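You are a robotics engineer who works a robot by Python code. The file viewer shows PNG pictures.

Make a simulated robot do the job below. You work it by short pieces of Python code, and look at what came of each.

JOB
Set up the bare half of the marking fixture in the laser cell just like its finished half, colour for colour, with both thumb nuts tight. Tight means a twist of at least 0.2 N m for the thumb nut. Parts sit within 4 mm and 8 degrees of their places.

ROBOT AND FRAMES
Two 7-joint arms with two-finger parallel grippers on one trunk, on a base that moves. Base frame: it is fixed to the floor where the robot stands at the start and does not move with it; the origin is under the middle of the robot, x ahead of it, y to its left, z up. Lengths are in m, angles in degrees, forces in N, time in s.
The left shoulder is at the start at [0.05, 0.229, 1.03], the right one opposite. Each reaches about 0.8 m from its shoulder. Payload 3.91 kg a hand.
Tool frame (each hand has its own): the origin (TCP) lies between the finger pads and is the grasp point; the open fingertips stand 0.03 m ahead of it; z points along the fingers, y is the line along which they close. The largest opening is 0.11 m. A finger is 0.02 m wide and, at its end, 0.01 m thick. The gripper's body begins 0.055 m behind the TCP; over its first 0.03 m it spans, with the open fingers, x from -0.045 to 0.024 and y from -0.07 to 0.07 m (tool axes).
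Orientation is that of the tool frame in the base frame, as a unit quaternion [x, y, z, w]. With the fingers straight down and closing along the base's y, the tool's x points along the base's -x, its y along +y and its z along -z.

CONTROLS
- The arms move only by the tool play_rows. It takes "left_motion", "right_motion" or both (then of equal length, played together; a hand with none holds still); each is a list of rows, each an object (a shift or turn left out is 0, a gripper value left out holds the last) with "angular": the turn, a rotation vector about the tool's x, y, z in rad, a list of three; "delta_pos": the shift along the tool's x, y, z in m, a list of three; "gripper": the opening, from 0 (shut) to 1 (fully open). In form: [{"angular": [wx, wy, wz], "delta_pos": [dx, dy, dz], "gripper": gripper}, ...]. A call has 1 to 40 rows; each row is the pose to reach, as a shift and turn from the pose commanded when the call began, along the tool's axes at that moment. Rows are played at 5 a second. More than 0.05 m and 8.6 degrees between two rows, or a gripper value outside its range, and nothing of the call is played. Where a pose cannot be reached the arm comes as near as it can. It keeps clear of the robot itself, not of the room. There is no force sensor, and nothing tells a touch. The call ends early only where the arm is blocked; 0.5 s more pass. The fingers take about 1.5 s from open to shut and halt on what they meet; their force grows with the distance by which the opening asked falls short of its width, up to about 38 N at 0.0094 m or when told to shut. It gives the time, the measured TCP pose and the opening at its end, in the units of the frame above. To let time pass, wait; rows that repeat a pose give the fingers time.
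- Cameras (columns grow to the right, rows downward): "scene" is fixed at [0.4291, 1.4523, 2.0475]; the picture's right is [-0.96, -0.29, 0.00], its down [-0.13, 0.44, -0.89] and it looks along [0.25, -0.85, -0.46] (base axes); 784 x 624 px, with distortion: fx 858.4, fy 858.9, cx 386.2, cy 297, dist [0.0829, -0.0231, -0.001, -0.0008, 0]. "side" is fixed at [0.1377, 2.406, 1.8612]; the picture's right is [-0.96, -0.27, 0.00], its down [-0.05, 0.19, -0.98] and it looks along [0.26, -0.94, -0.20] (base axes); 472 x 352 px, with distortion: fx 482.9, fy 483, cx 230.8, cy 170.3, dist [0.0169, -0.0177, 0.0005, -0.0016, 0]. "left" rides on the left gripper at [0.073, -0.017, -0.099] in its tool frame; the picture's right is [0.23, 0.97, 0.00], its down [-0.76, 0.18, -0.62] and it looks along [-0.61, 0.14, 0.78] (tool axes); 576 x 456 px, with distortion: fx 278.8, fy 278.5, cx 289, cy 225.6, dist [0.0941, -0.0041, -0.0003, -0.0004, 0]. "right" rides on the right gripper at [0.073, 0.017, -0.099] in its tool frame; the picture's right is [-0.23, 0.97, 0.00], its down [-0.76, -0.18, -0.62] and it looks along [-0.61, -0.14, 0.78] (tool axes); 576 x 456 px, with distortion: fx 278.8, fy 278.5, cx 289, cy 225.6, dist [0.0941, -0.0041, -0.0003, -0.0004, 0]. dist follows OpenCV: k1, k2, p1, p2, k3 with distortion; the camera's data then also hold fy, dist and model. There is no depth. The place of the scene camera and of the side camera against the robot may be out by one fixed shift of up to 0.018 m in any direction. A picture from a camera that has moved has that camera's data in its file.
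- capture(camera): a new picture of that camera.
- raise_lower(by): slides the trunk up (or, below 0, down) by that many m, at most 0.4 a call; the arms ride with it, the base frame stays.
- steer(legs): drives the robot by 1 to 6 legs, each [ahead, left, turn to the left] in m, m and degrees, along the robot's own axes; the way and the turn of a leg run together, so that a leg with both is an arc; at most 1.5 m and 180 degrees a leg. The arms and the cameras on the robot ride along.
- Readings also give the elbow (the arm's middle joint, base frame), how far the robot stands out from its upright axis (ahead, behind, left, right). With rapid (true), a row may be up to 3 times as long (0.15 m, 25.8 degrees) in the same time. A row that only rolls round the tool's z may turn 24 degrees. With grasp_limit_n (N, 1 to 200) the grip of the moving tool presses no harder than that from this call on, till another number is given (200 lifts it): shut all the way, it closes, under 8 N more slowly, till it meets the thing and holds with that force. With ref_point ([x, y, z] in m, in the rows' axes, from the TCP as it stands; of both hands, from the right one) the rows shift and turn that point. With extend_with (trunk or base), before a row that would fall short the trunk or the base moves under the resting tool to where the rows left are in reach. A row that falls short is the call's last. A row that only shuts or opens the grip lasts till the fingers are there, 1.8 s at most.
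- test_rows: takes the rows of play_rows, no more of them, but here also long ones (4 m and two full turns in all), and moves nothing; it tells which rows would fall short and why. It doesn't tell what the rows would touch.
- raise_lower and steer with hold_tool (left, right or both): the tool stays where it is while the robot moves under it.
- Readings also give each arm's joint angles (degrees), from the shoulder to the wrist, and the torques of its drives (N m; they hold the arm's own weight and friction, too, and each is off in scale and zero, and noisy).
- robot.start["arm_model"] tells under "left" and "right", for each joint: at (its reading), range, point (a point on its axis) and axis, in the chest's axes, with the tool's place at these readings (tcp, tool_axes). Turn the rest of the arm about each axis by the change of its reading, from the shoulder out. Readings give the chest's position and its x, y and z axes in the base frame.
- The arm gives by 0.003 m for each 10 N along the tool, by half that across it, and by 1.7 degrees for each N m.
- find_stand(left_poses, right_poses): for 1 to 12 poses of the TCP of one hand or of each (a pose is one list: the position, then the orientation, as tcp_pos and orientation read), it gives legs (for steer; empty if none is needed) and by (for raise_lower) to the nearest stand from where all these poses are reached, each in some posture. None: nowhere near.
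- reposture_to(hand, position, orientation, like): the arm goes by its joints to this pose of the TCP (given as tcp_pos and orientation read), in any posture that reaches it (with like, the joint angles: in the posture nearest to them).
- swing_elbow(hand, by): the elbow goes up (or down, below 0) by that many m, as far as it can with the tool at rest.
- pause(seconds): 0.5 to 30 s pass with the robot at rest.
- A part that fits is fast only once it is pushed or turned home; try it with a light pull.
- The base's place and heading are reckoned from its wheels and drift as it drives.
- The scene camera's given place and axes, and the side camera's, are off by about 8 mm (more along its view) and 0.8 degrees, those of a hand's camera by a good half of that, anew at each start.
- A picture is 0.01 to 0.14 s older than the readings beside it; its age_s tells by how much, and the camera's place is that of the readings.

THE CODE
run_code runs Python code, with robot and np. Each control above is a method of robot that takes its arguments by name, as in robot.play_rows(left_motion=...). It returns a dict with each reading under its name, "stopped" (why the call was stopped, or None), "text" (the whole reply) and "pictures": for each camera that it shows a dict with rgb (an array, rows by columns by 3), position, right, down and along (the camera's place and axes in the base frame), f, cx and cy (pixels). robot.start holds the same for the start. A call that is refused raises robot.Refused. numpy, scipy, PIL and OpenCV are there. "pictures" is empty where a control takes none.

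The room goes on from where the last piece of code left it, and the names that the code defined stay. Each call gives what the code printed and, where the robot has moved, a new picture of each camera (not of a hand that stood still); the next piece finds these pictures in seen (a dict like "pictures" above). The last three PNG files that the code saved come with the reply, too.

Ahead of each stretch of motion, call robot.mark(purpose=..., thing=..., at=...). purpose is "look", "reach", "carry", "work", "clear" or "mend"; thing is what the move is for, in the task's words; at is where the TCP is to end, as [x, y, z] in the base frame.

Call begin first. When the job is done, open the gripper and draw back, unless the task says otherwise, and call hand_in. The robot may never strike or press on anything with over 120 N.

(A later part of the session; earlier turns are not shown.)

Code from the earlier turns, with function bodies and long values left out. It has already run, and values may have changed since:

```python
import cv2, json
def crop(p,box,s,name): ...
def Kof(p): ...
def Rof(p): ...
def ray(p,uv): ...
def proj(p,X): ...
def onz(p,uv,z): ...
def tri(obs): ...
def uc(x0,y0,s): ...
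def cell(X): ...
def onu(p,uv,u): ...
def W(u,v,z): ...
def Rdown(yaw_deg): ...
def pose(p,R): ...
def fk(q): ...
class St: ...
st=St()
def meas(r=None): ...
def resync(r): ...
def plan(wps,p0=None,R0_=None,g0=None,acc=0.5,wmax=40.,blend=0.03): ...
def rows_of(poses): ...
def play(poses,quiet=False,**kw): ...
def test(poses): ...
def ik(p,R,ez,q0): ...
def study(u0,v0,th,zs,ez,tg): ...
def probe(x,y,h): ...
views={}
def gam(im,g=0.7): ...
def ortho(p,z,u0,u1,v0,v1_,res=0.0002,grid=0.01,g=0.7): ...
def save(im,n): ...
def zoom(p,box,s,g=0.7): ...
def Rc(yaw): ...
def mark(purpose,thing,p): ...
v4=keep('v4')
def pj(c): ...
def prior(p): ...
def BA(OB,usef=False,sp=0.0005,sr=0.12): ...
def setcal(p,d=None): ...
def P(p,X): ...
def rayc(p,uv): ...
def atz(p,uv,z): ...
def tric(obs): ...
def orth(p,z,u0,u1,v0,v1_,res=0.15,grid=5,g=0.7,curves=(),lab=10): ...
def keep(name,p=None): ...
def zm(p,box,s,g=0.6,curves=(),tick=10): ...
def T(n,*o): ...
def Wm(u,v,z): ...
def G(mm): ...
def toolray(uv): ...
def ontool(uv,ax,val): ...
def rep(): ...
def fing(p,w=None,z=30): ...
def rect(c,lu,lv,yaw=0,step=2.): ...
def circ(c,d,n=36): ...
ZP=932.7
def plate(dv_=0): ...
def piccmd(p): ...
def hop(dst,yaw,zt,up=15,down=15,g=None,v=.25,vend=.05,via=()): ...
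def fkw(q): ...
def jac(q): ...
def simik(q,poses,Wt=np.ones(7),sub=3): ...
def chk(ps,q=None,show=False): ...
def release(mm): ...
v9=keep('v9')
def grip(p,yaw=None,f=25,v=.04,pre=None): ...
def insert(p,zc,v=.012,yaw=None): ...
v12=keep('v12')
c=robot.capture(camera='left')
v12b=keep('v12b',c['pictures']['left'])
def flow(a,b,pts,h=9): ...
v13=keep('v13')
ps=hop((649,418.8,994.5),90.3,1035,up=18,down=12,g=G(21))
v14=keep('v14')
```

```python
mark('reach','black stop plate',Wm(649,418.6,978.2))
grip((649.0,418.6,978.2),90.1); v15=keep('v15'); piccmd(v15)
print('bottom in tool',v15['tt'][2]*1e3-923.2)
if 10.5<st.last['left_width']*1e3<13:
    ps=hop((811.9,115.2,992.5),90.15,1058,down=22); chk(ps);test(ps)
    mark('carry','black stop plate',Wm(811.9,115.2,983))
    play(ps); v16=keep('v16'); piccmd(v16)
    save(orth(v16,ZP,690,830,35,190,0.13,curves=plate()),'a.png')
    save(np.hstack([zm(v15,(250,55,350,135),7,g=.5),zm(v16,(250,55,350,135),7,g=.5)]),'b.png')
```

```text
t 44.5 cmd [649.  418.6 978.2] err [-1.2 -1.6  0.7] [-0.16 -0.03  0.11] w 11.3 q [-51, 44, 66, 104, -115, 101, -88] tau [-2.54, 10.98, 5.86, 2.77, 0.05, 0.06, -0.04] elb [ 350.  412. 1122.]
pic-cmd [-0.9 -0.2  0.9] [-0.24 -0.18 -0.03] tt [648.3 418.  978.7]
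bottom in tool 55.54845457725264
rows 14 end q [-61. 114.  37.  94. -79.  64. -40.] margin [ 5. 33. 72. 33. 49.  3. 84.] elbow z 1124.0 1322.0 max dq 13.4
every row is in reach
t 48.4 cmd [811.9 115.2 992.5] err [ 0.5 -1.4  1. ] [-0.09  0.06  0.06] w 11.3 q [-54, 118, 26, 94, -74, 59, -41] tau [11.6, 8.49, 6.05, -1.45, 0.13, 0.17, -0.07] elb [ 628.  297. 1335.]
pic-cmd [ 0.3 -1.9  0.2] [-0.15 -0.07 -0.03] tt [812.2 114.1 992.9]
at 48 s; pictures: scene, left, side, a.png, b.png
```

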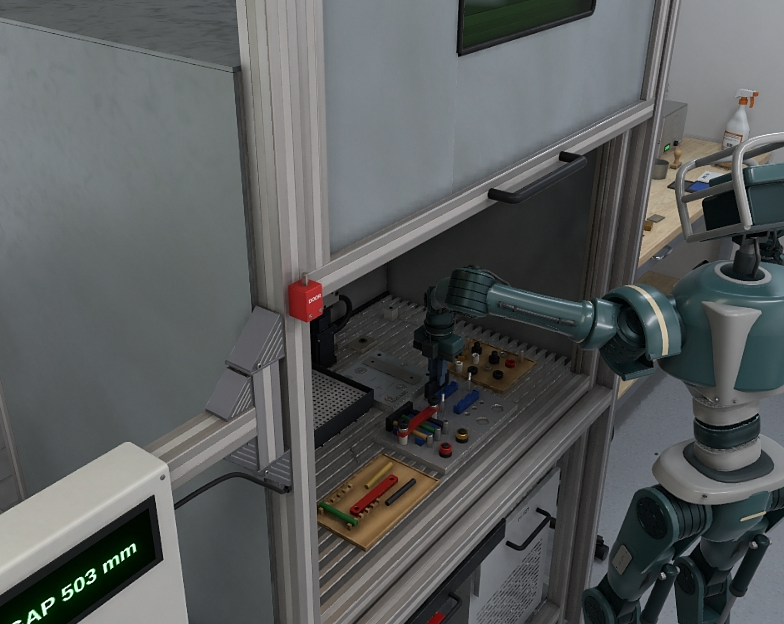

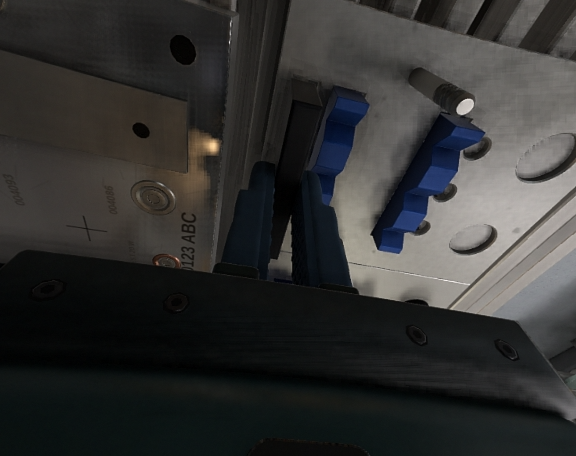

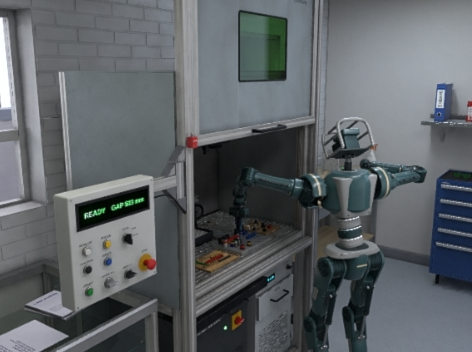

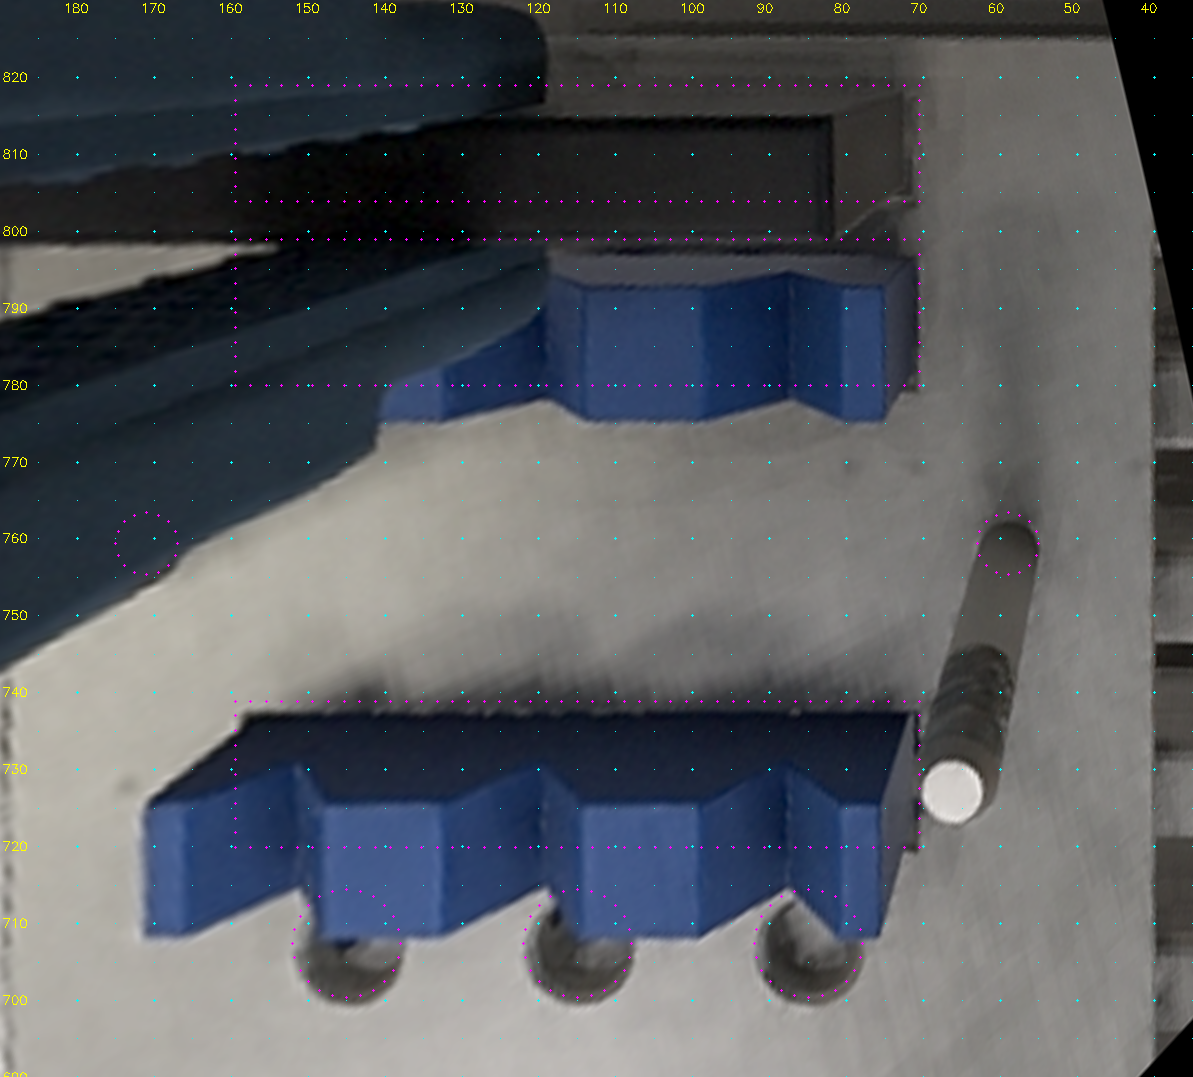

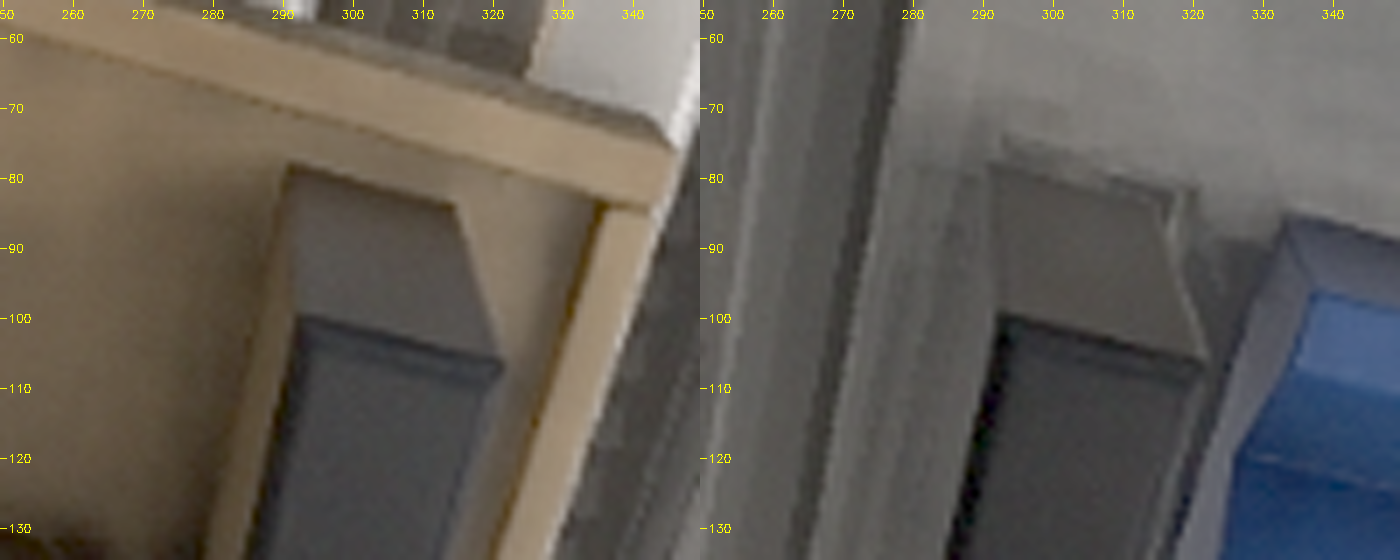

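```python
for q in [(290.6,77.8),(314.5,83.5)]: print('part',(atz(v16,q,.9374)*1e3).round(2))
for q in [(292.4,73.2),(320.6,81.1)]: print('slot',(atz(v16,q,ZP/1e3)*1e3).round(2))
print(v16['tc']*1e3)
save(orth(v16,ZP,770,830,60,130,0.07,g=.5,curves=plate()),'a.png')
```

```text
part [818.4   71.89 937.4 ]
part [806.55  71.53 937.4 ]
slot [817.72  70.7  932.7 ]
slot [803.26  70.73 932.7 ]
[ 827.4752   42.7531 1088.3211]
at 48 s; pictures: a.png
```

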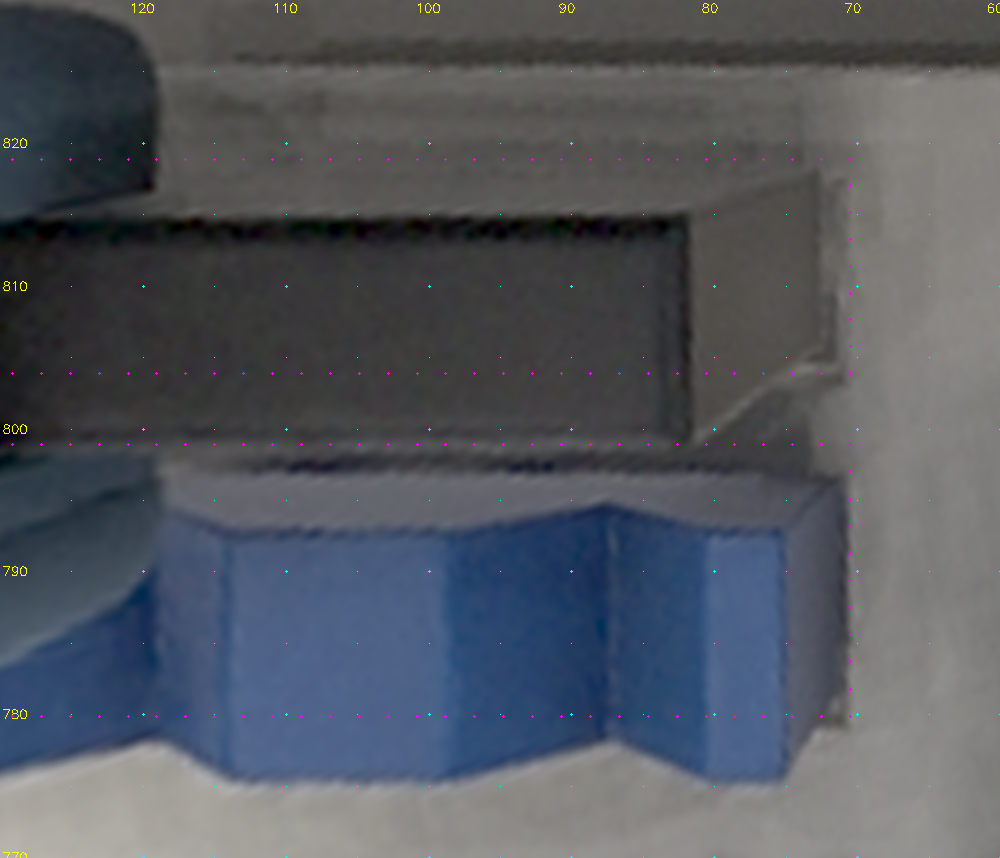

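```python
mark('carry','black stop plate',Wm(810,115.45,983))
insert((810.0,115.45,983.0),990.5); v17=keep('v17'); piccmd(v17)
save(orth(v17,ZP,770,830,60,130,0.1,g=.5,curves=plate()),'a.png')
save(orth(v9,937,660,790,540,610,0.15),'b.png')
```

```text
t 49.5 cmd [810.  115.4 983. ] err [ 1.  -0.6  1.7] [-0.09  0.06  0.06] w 11.3 q [-56, 118, 26, 94, -74, 57, -41] tau [12.28, 7.36, 6.18, -1.25, 0.28, 0.25, -0.07] elb [ 630.  297. 1329.]
pic-cmd [-0.2 -1.3 -0.2] [-0.09 -0.15 -0.03] tt [810.3 114.8 983.5]
at 50 s; pictures: scene, left, side, a.png, b.png
```

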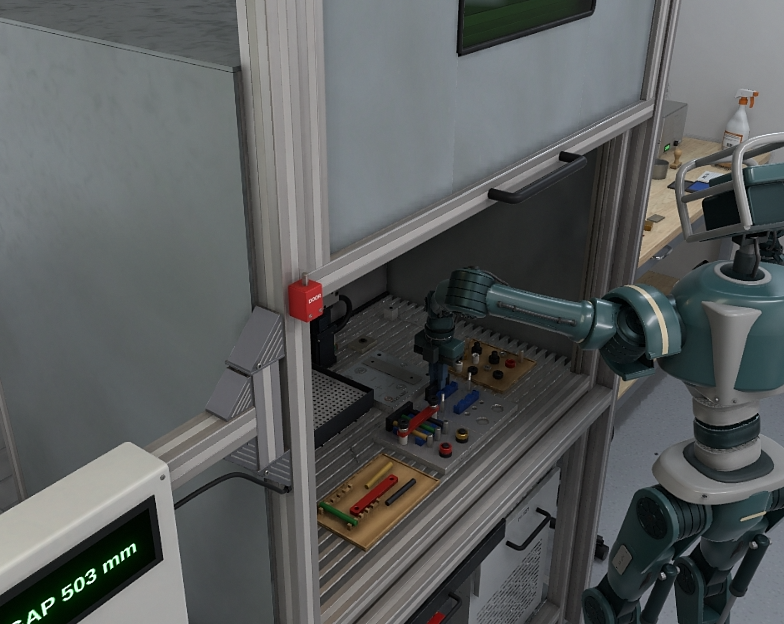

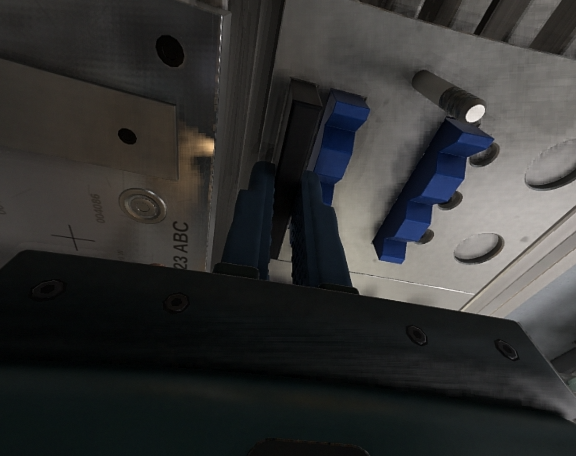

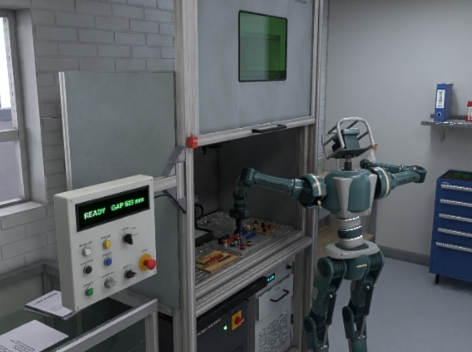

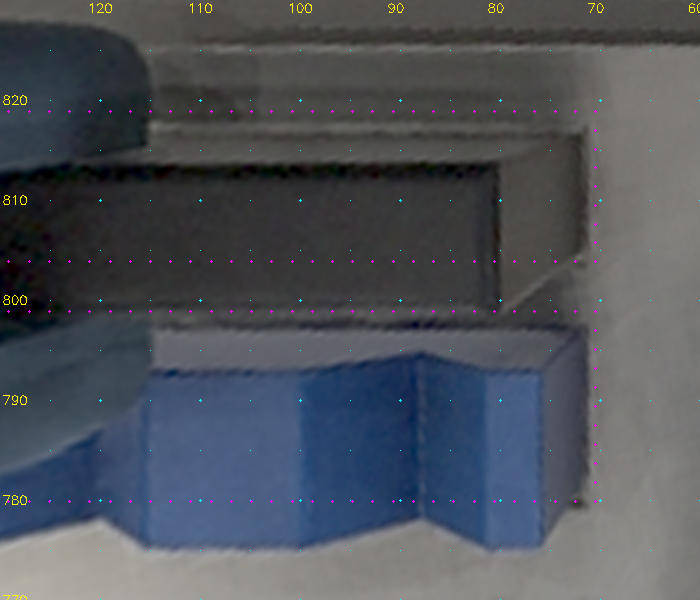

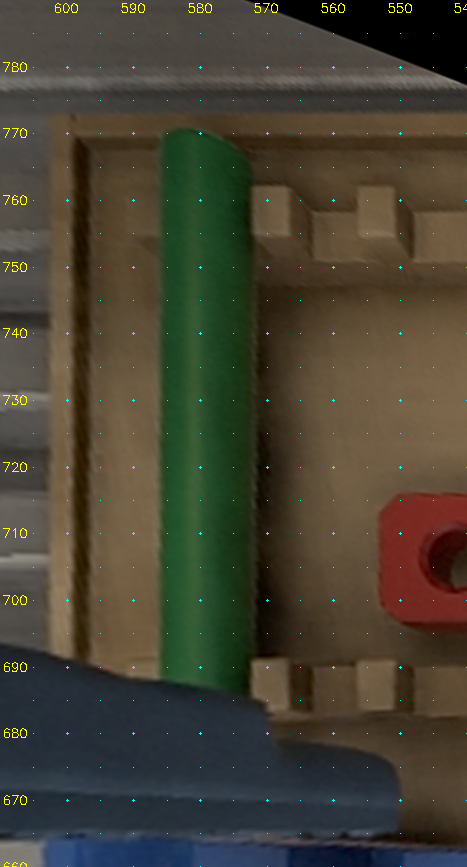

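```python
sg=st.g; st.g=G(18)
ps=hop((724,578,982),180,1035,up=18,down=12,g=G(20)); st.g=sg
chk(ps);test(ps)
mark('clear','black stop plate',st.p+[0,0,.02]); release(18)
mark('reach','green rod',Wm(724,578,964))
play(ps); v18=keep('v18'); piccmd(v18)
save(orth(v18,937,660,790,540,610,0.12),'a.png')
```

```text
rows 16 end q [ -29.   65.   61.   47. -126.   95.  -32.] margin [ 12.  29.  79.  45.  38.   7. 131.] elbow z 1142.0 1343.0 max dq 17.9
every row is in reach
t 53.8 cmd [724. 578. 982.] err [-0.4 -0.6  0.5] [0.11 0.02 0.21] w 20.2 q [-38, 67, 60, 48, -117, 92, -30] tau [0.04, 17.74, 4.62, 3.0, 0.07, 0.0, -0.09] elb [ 475.  412. 1172.]
pic-cmd [-0.4 -0.8  0.7] [0.22 0.06 0.05] tt [723.7 577.6 982.4]
at 54 s; pictures: scene, left, side, a.png
```

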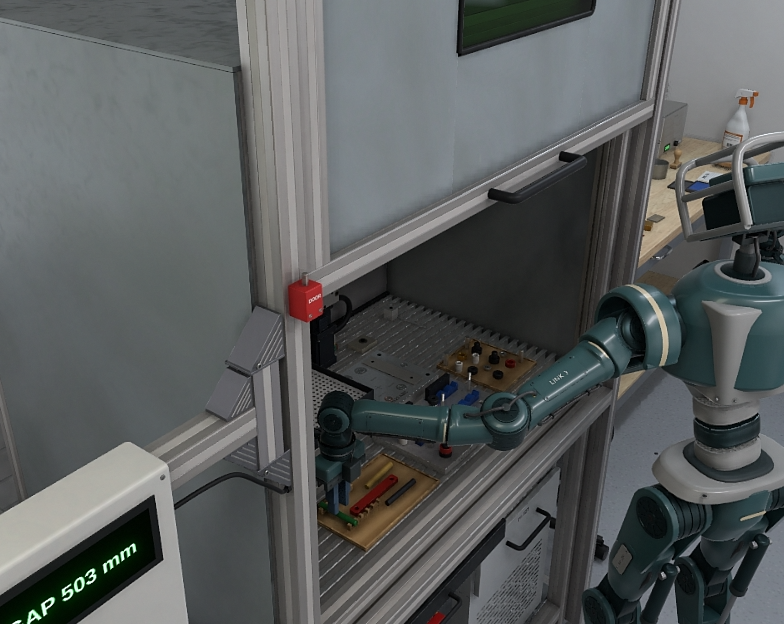

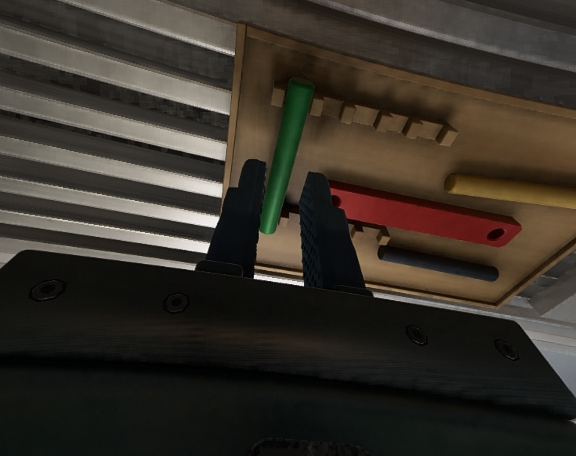

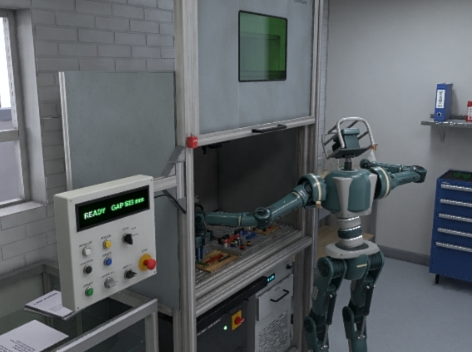

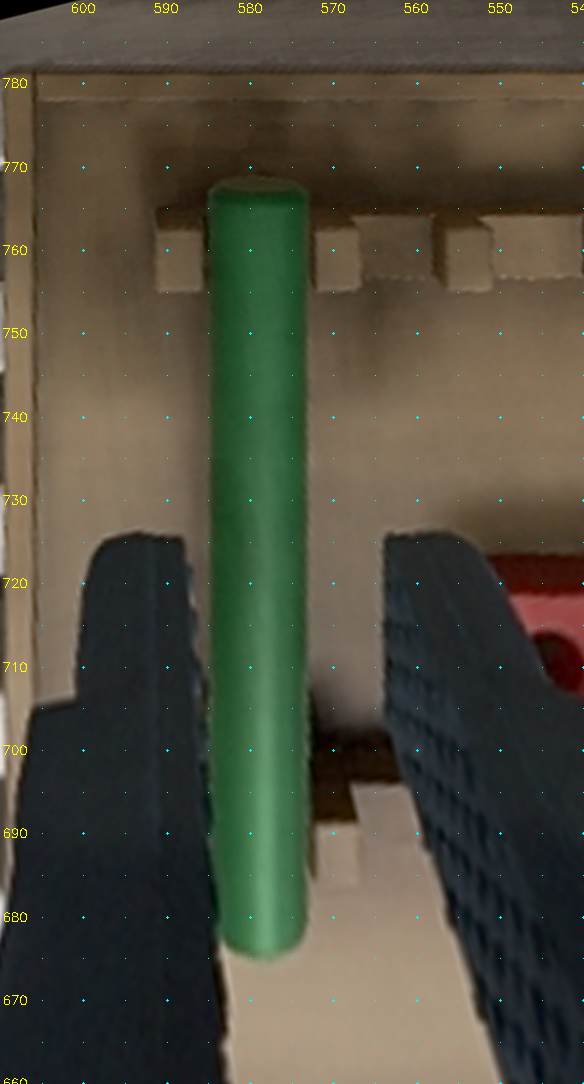

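```python
mark('reach','green rod',Wm(723.9,579.3,962.6))
grip((723.9,579.3,962.6),180,pre=976); v19=keep('v19'); piccmd(v19)
print('centre in tool',v19['tt'][2]*1e3-937)
if 9<st.last['left_width']*1e3<13:
    ps=hop((759.6,115.2,986),180,1042,down=15); chk(ps);test(ps)
    mark('carry','green rod',Wm(759.6,115.2,976))
    play(ps); v20=keep('v20'); piccmd(v20)
    save(orth(v20,950,690,830,35,190,0.14,curves=[rect((789.2,115,950),16,86),rect((729.2,115,950),16,86),rect((811,115,964),12,86)]),'a.png')
    save(np.hstack([zm(v19,(240,55,350,275),4,g=.5),zm(v20,(240,55,350,275),4,g=.5)]),'b.png')
```

```text
t 55.4 cmd [723.9 579.3 962.6] err [-0.4 -1.1  2. ] [0.11 0.02 0.21] w 10.8 q [-35, 67, 56, 46, -116, 89, -30] tau [0.12, 19.17, 4.31, 1.99, 0.09, 0.13, -0.08] elb [ 473.  409. 1166.]
pic-cmd [-1.  -2.6  1.7] [ 0.19  0.01 -0.05] tt [723.4 578.  963.8]
centre in tool 26.81895076376395
rows 16 end q [-47. 113.  20. 107. -82.  58.  58.] margin [ 19.  34.  77.  35.  46.   7. 114.] elbow z 1147.0 1340.0 max dq 20.3
every row is in reach
t 59.1 cmd [759.6 115.2 986. ] err [-0.6 -1.6  0.5] [ 0.02 -0.11  0.1 ] w 10.7 q [-50, 110, 26, 107, -85, 62, 59] tau [10.62, 7.86, 6.03, -0.55, 0.11, 0.21, -0.13] elb [ 604.  329. 1316.]
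pic-cmd [-0.6 -0.6  0.8] [ 0.04 -0.11 -0.04] tt [759.2 114.5 986.4]
at 59 s; pictures: scene, left, side, a.png, b.png
```

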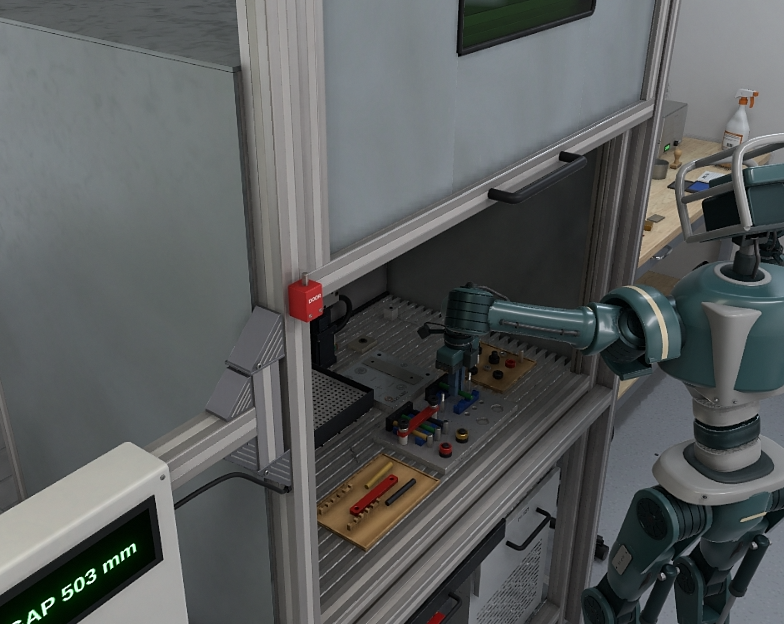

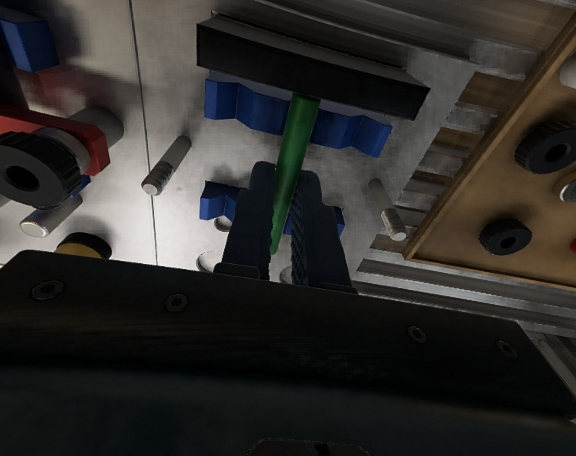

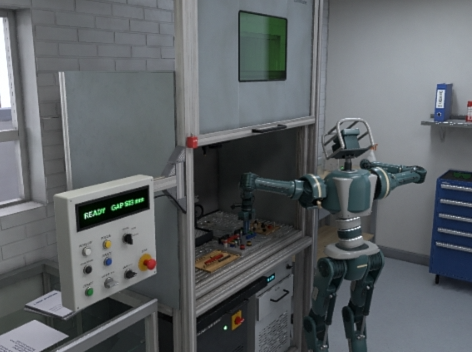

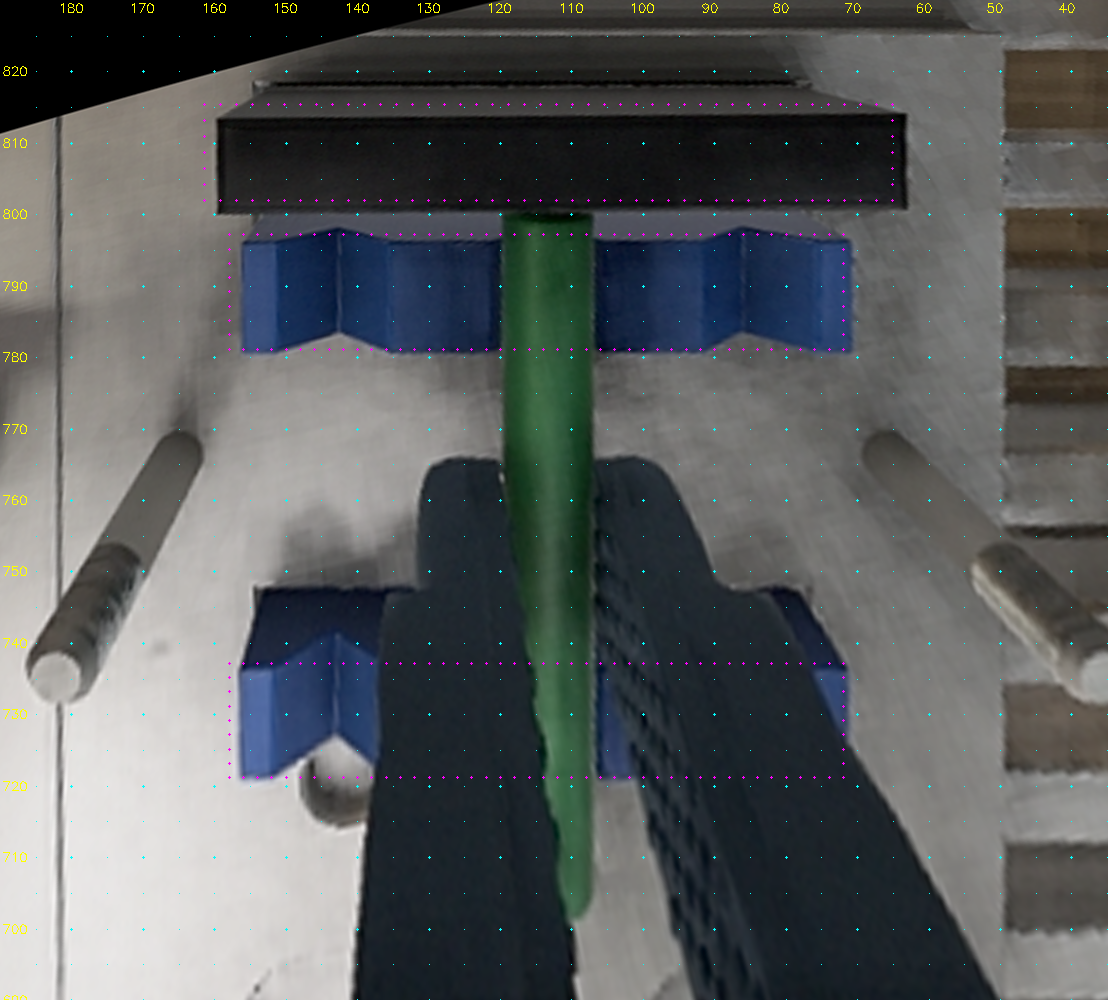

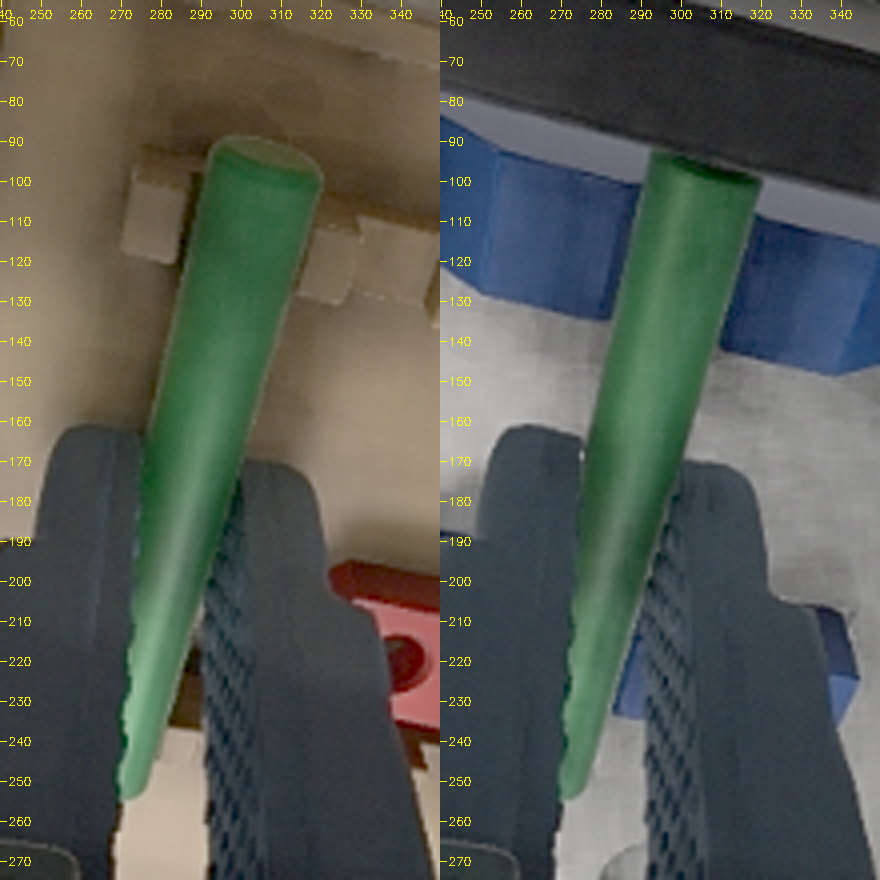

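```python
mark('carry','green rod',Wm(759.1,114.3,976.4))
insert((759.1,114.3,976.4),983,v=.02); piccmd(keep('v21'))
mark('clear','green rod',st.p+[0,0,.02]); release(17); v22=keep('v22'); rep()
save(orth(v22,950,690,830,35,190,0.2,curves=[rect((789.2,115,950),16,86),rect((729.2,115,950),16,86),rect((811,115,964),12,86)]),'a.png')
save(orth(v14,928.8,650,760,370,500,0.14),'b.png')
save(orth(v4,928.8,650,760,370,510,0.14),'c.png')
```

```text
t 60.0 cmd [759.1 114.3 976.4] err [-0.  -1.9  2.6] [0.  0.  0.1] w 10.7 q [-52, 111, 25, 106, -85, 59, 59] tau [9.44, 7.58, 5.25, 0.15, 0.06, -0.08, 0.04] elb [ 609.  323. 1322.]
pic-cmd [-0.  -1.1  1.6] [ 0.14 -0.07 -0.11] tt [759.1 113.3 977.8]
t 60.6 cmd [759.1 114.3 976.4] err [ 1.1 -1.   1.8] [0.  0.  0.1] w 16.8 q [-52, 111, 25, 106, -85, 59, 59] tau [10.35, 8.24, 6.06, -0.12, -0.08, 0.08, 0.02] elb [ 610.  325. 1318.]
at 61 s; pictures: scene, left, side, a.png, b.png, c.png
```

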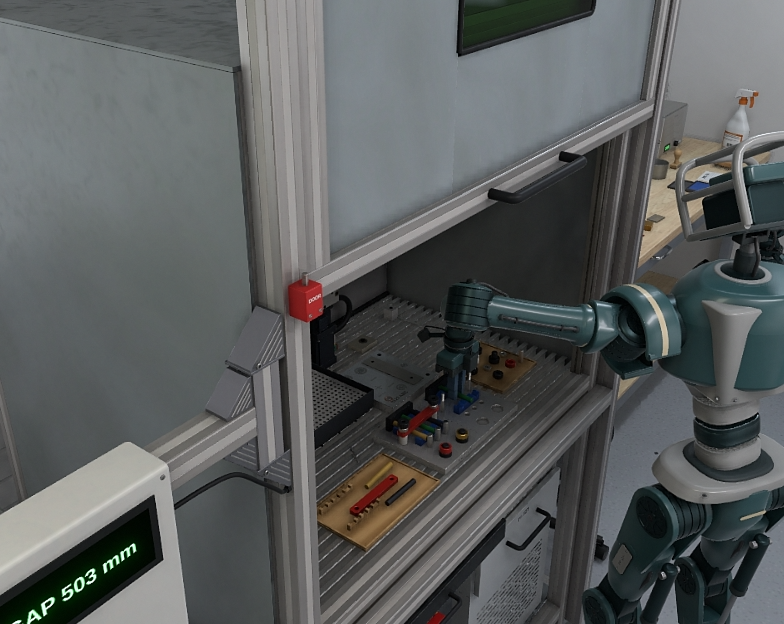

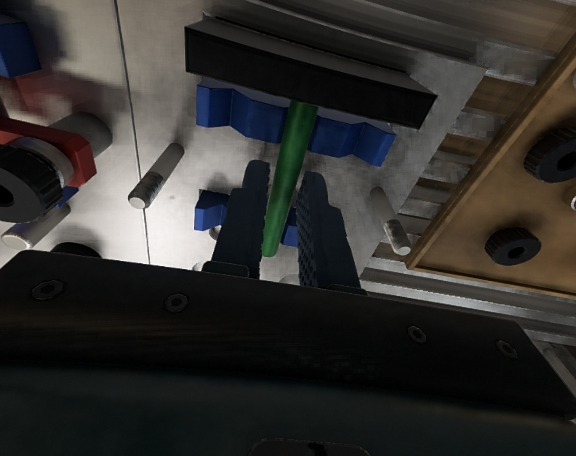

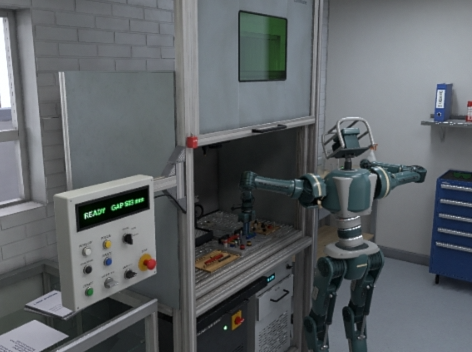

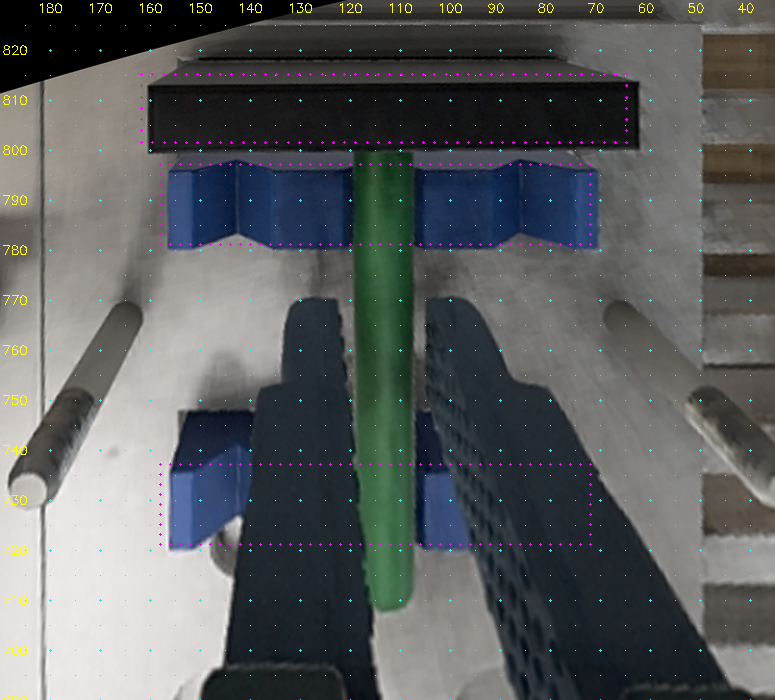

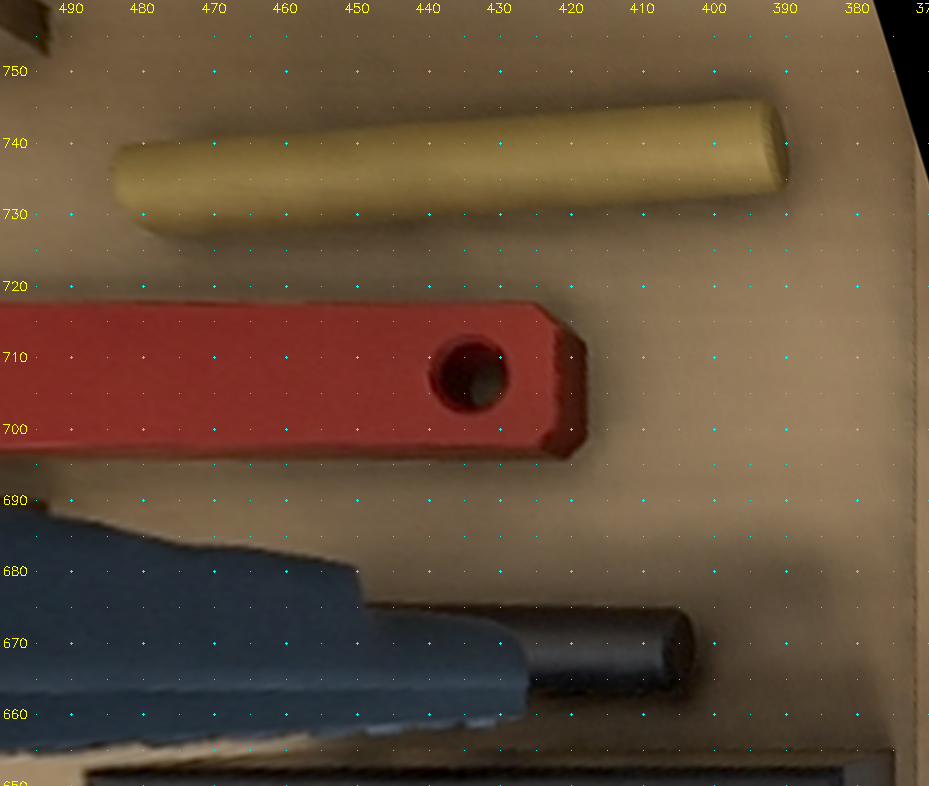

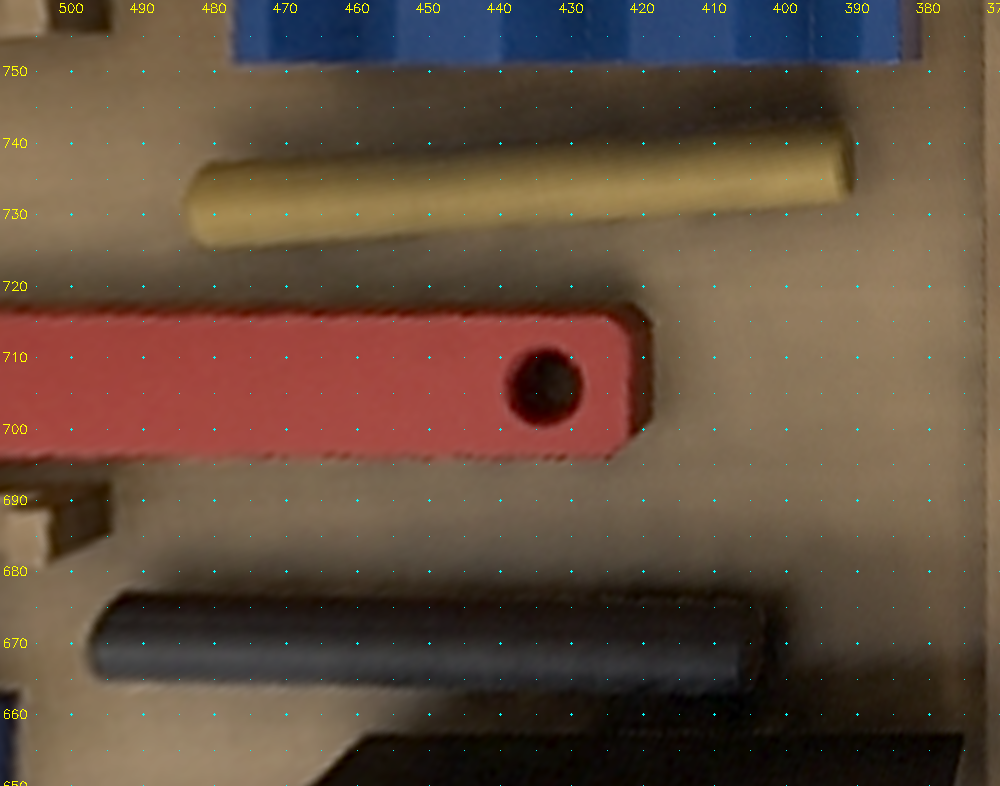

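```python
ps=hop((736,435.7,971),93.8,1035,up=18,down=12,g=G(17)); chk(ps);test(ps)
mark('reach','yellow rod',Wm(736,435.7,955))
play(ps); v23=keep('v23'); piccmd(v23)
save(orth(v23,928.8,690,760,380,500,0.12),'a.png')
```

```text
rows 16 end q [ -43.   60.   54.   83. -112.   94.  -87.] margin [15. 37. 85. 35. 52. 10. 85.] elbow z 1150.0 1322.0 max dq 14.6
every row is in reach
t 64.2 cmd [736.  435.7 971. ] err [-0.4 -0.7 -0.5] [-0.1   0.06  0.2 ] w 16.8 q [-44, 60, 55, 83, -112, 94, -86] tau [0.33, 13.92, 6.72, 2.72, 0.02, 0.12, 0.08] elb [ 438.  415. 1150.]
pic-cmd [-0.4 -1.1 -0.3] [-0.3   0.11  0.02] tt [735.7 435.1 970.7]
at 64 s; pictures: scene, left, side, a.png
```

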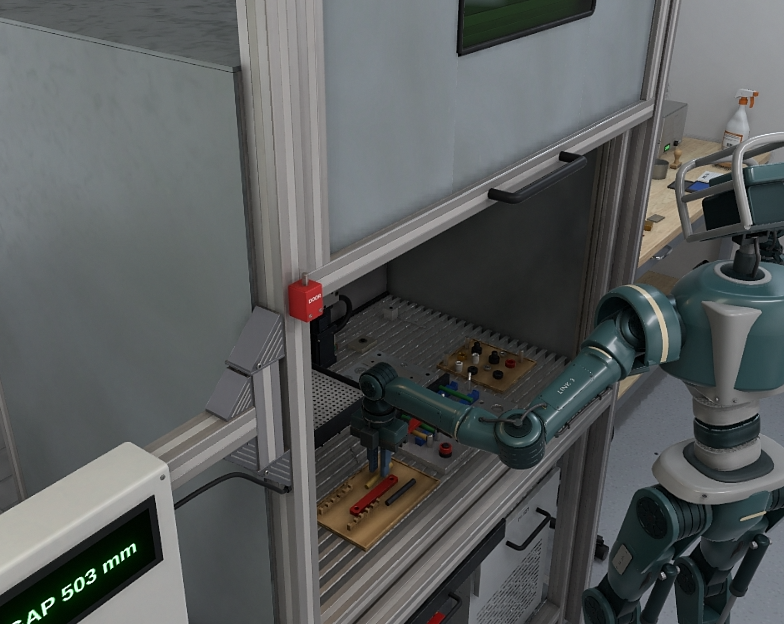

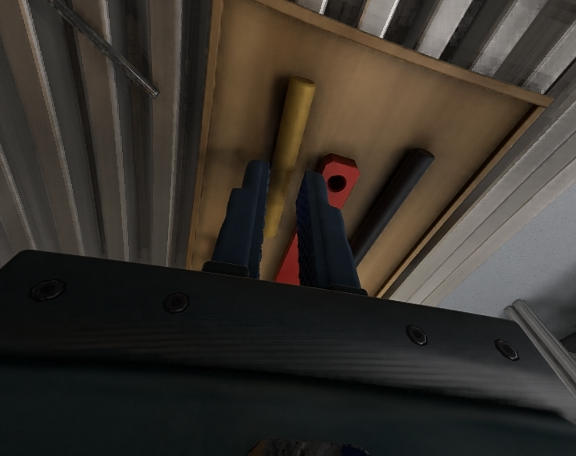

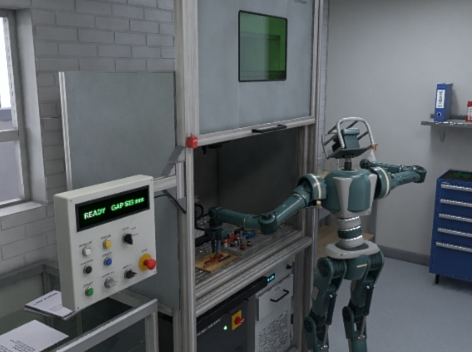

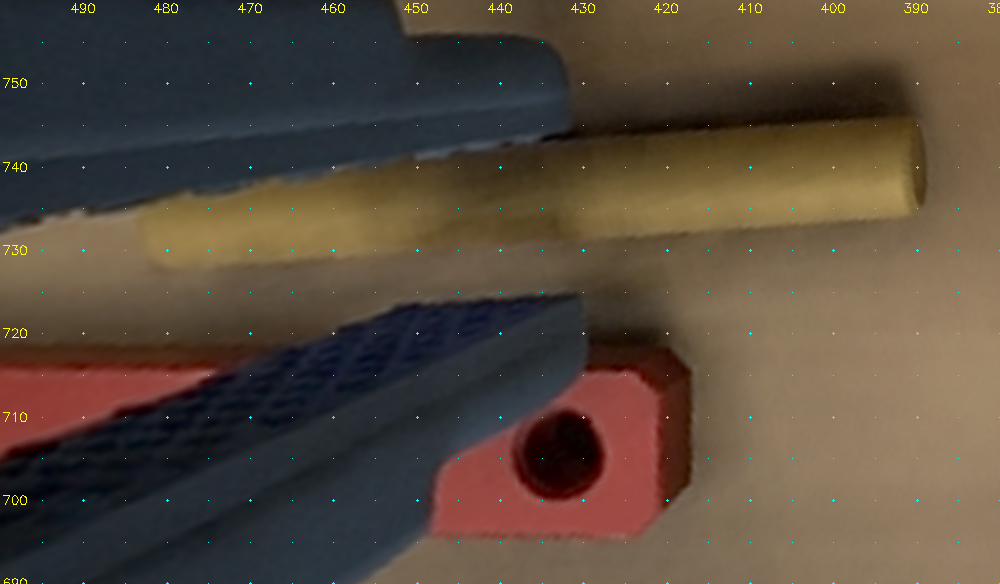

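```python
ims=[orth(views[n],929.2,715,760,380,430,0.15) for n in ('v3','v4','v5','v6','v14','v23')]
save(np.vstack([np.hstack(ims[:3]),np.hstack(ims[3:])]),'a.png')
```

```text
at 64 s; pictures: a.png
```

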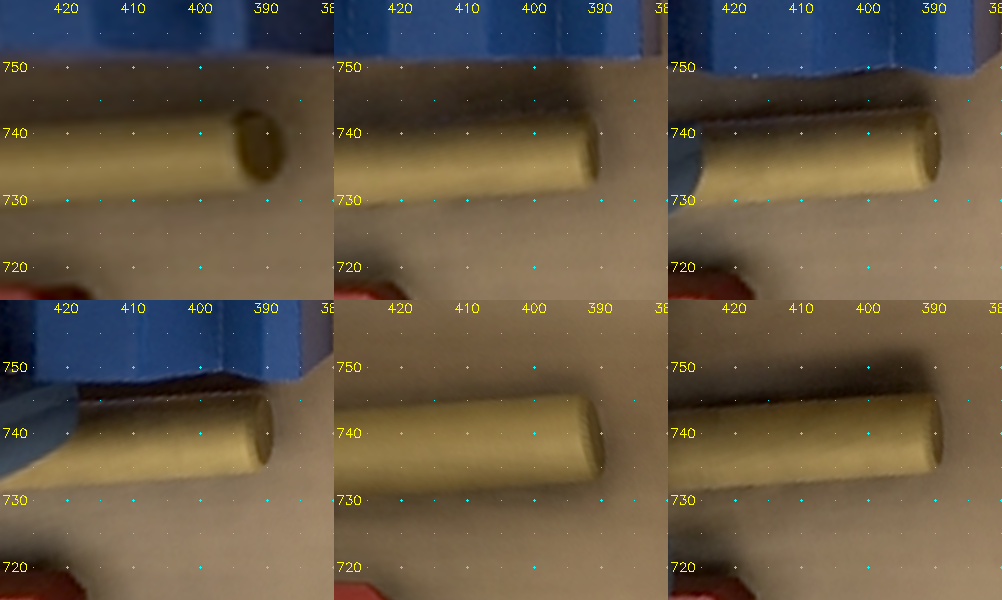

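```python
mark('reach','yellow rod',Wm(737.4,435.2,957.3))
grip((737.4,435.2,957.3),94.0,pre=968); v24=keep('v24'); piccmd(v24)
print('centre in tool',v24['tt'][2]*1e3-929.2)
VB=[rect((789.2,115,950),16,86),rect((729.2,115,950),16,86),rect((811,115,964),12,86)]
if 9<st.last['left_width']*1e3<13:
    ps=hop((758.9,144.0,990),180,1043,down=25); chk(ps);test(ps)
    mark('carry','yellow rod',Wm(758.9,144.2,979))
    play(ps); v25=keep('v25'); piccmd(v25)
    save(orth(v25,950,690,830,50,200,0.14,curves=VB),'a.png')
    save(np.hstack([zm(v24,(240,55,350,275),4,g=.5),zm(v25,(240,55,350,275),4,g=.5),zm(v20,(240,55,350,275),4,g=.5)]),'b.png')
```

```text
t 65.7 cmd [737.4 435.2 957.3] err [-0.  -1.4  2. ] [-0.1   0.06 -0.  ] w 11.0 q [-43, 60, 52, 82, -112, 92, -86] tau [0.71, 14.11, 5.95, 2.08, 0.09, 0.05, -0.02] elb [ 436.  414. 1147.]
pic-cmd [-0.5 -0.3  1.1] [-0.17  0.   -0.08] tt [737.2 434.6 958.3]
centre in tool 29.127383862235774
rows 17 end q [-45. 104.  22. 107. -87.  65.  55.] margin [21. 43. 84. 35. 52. 10. 86.] elbow z 1152.0 1305.0 max dq 14.0
every row is in reach
t 69.6 cmd [758.9 144.  990. ] err [ 0.  -1.4  1.6] [ 0.11  0.02 -0.04] w 10.9 q [-47, 102, 26, 108, -88, 67, 55] tau [9.59, 9.4, 6.38, 0.18, -0.07, 0.15, 0.04] elb [ 587.  356. 1300.]
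pic-cmd [-0.5 -0.4 -0.4] [ 0.12 -0.12 -0.2 ] tt [758.7 143.4 990.4]
at 70 s; pictures: scene, left, side, a.png, b.png
```

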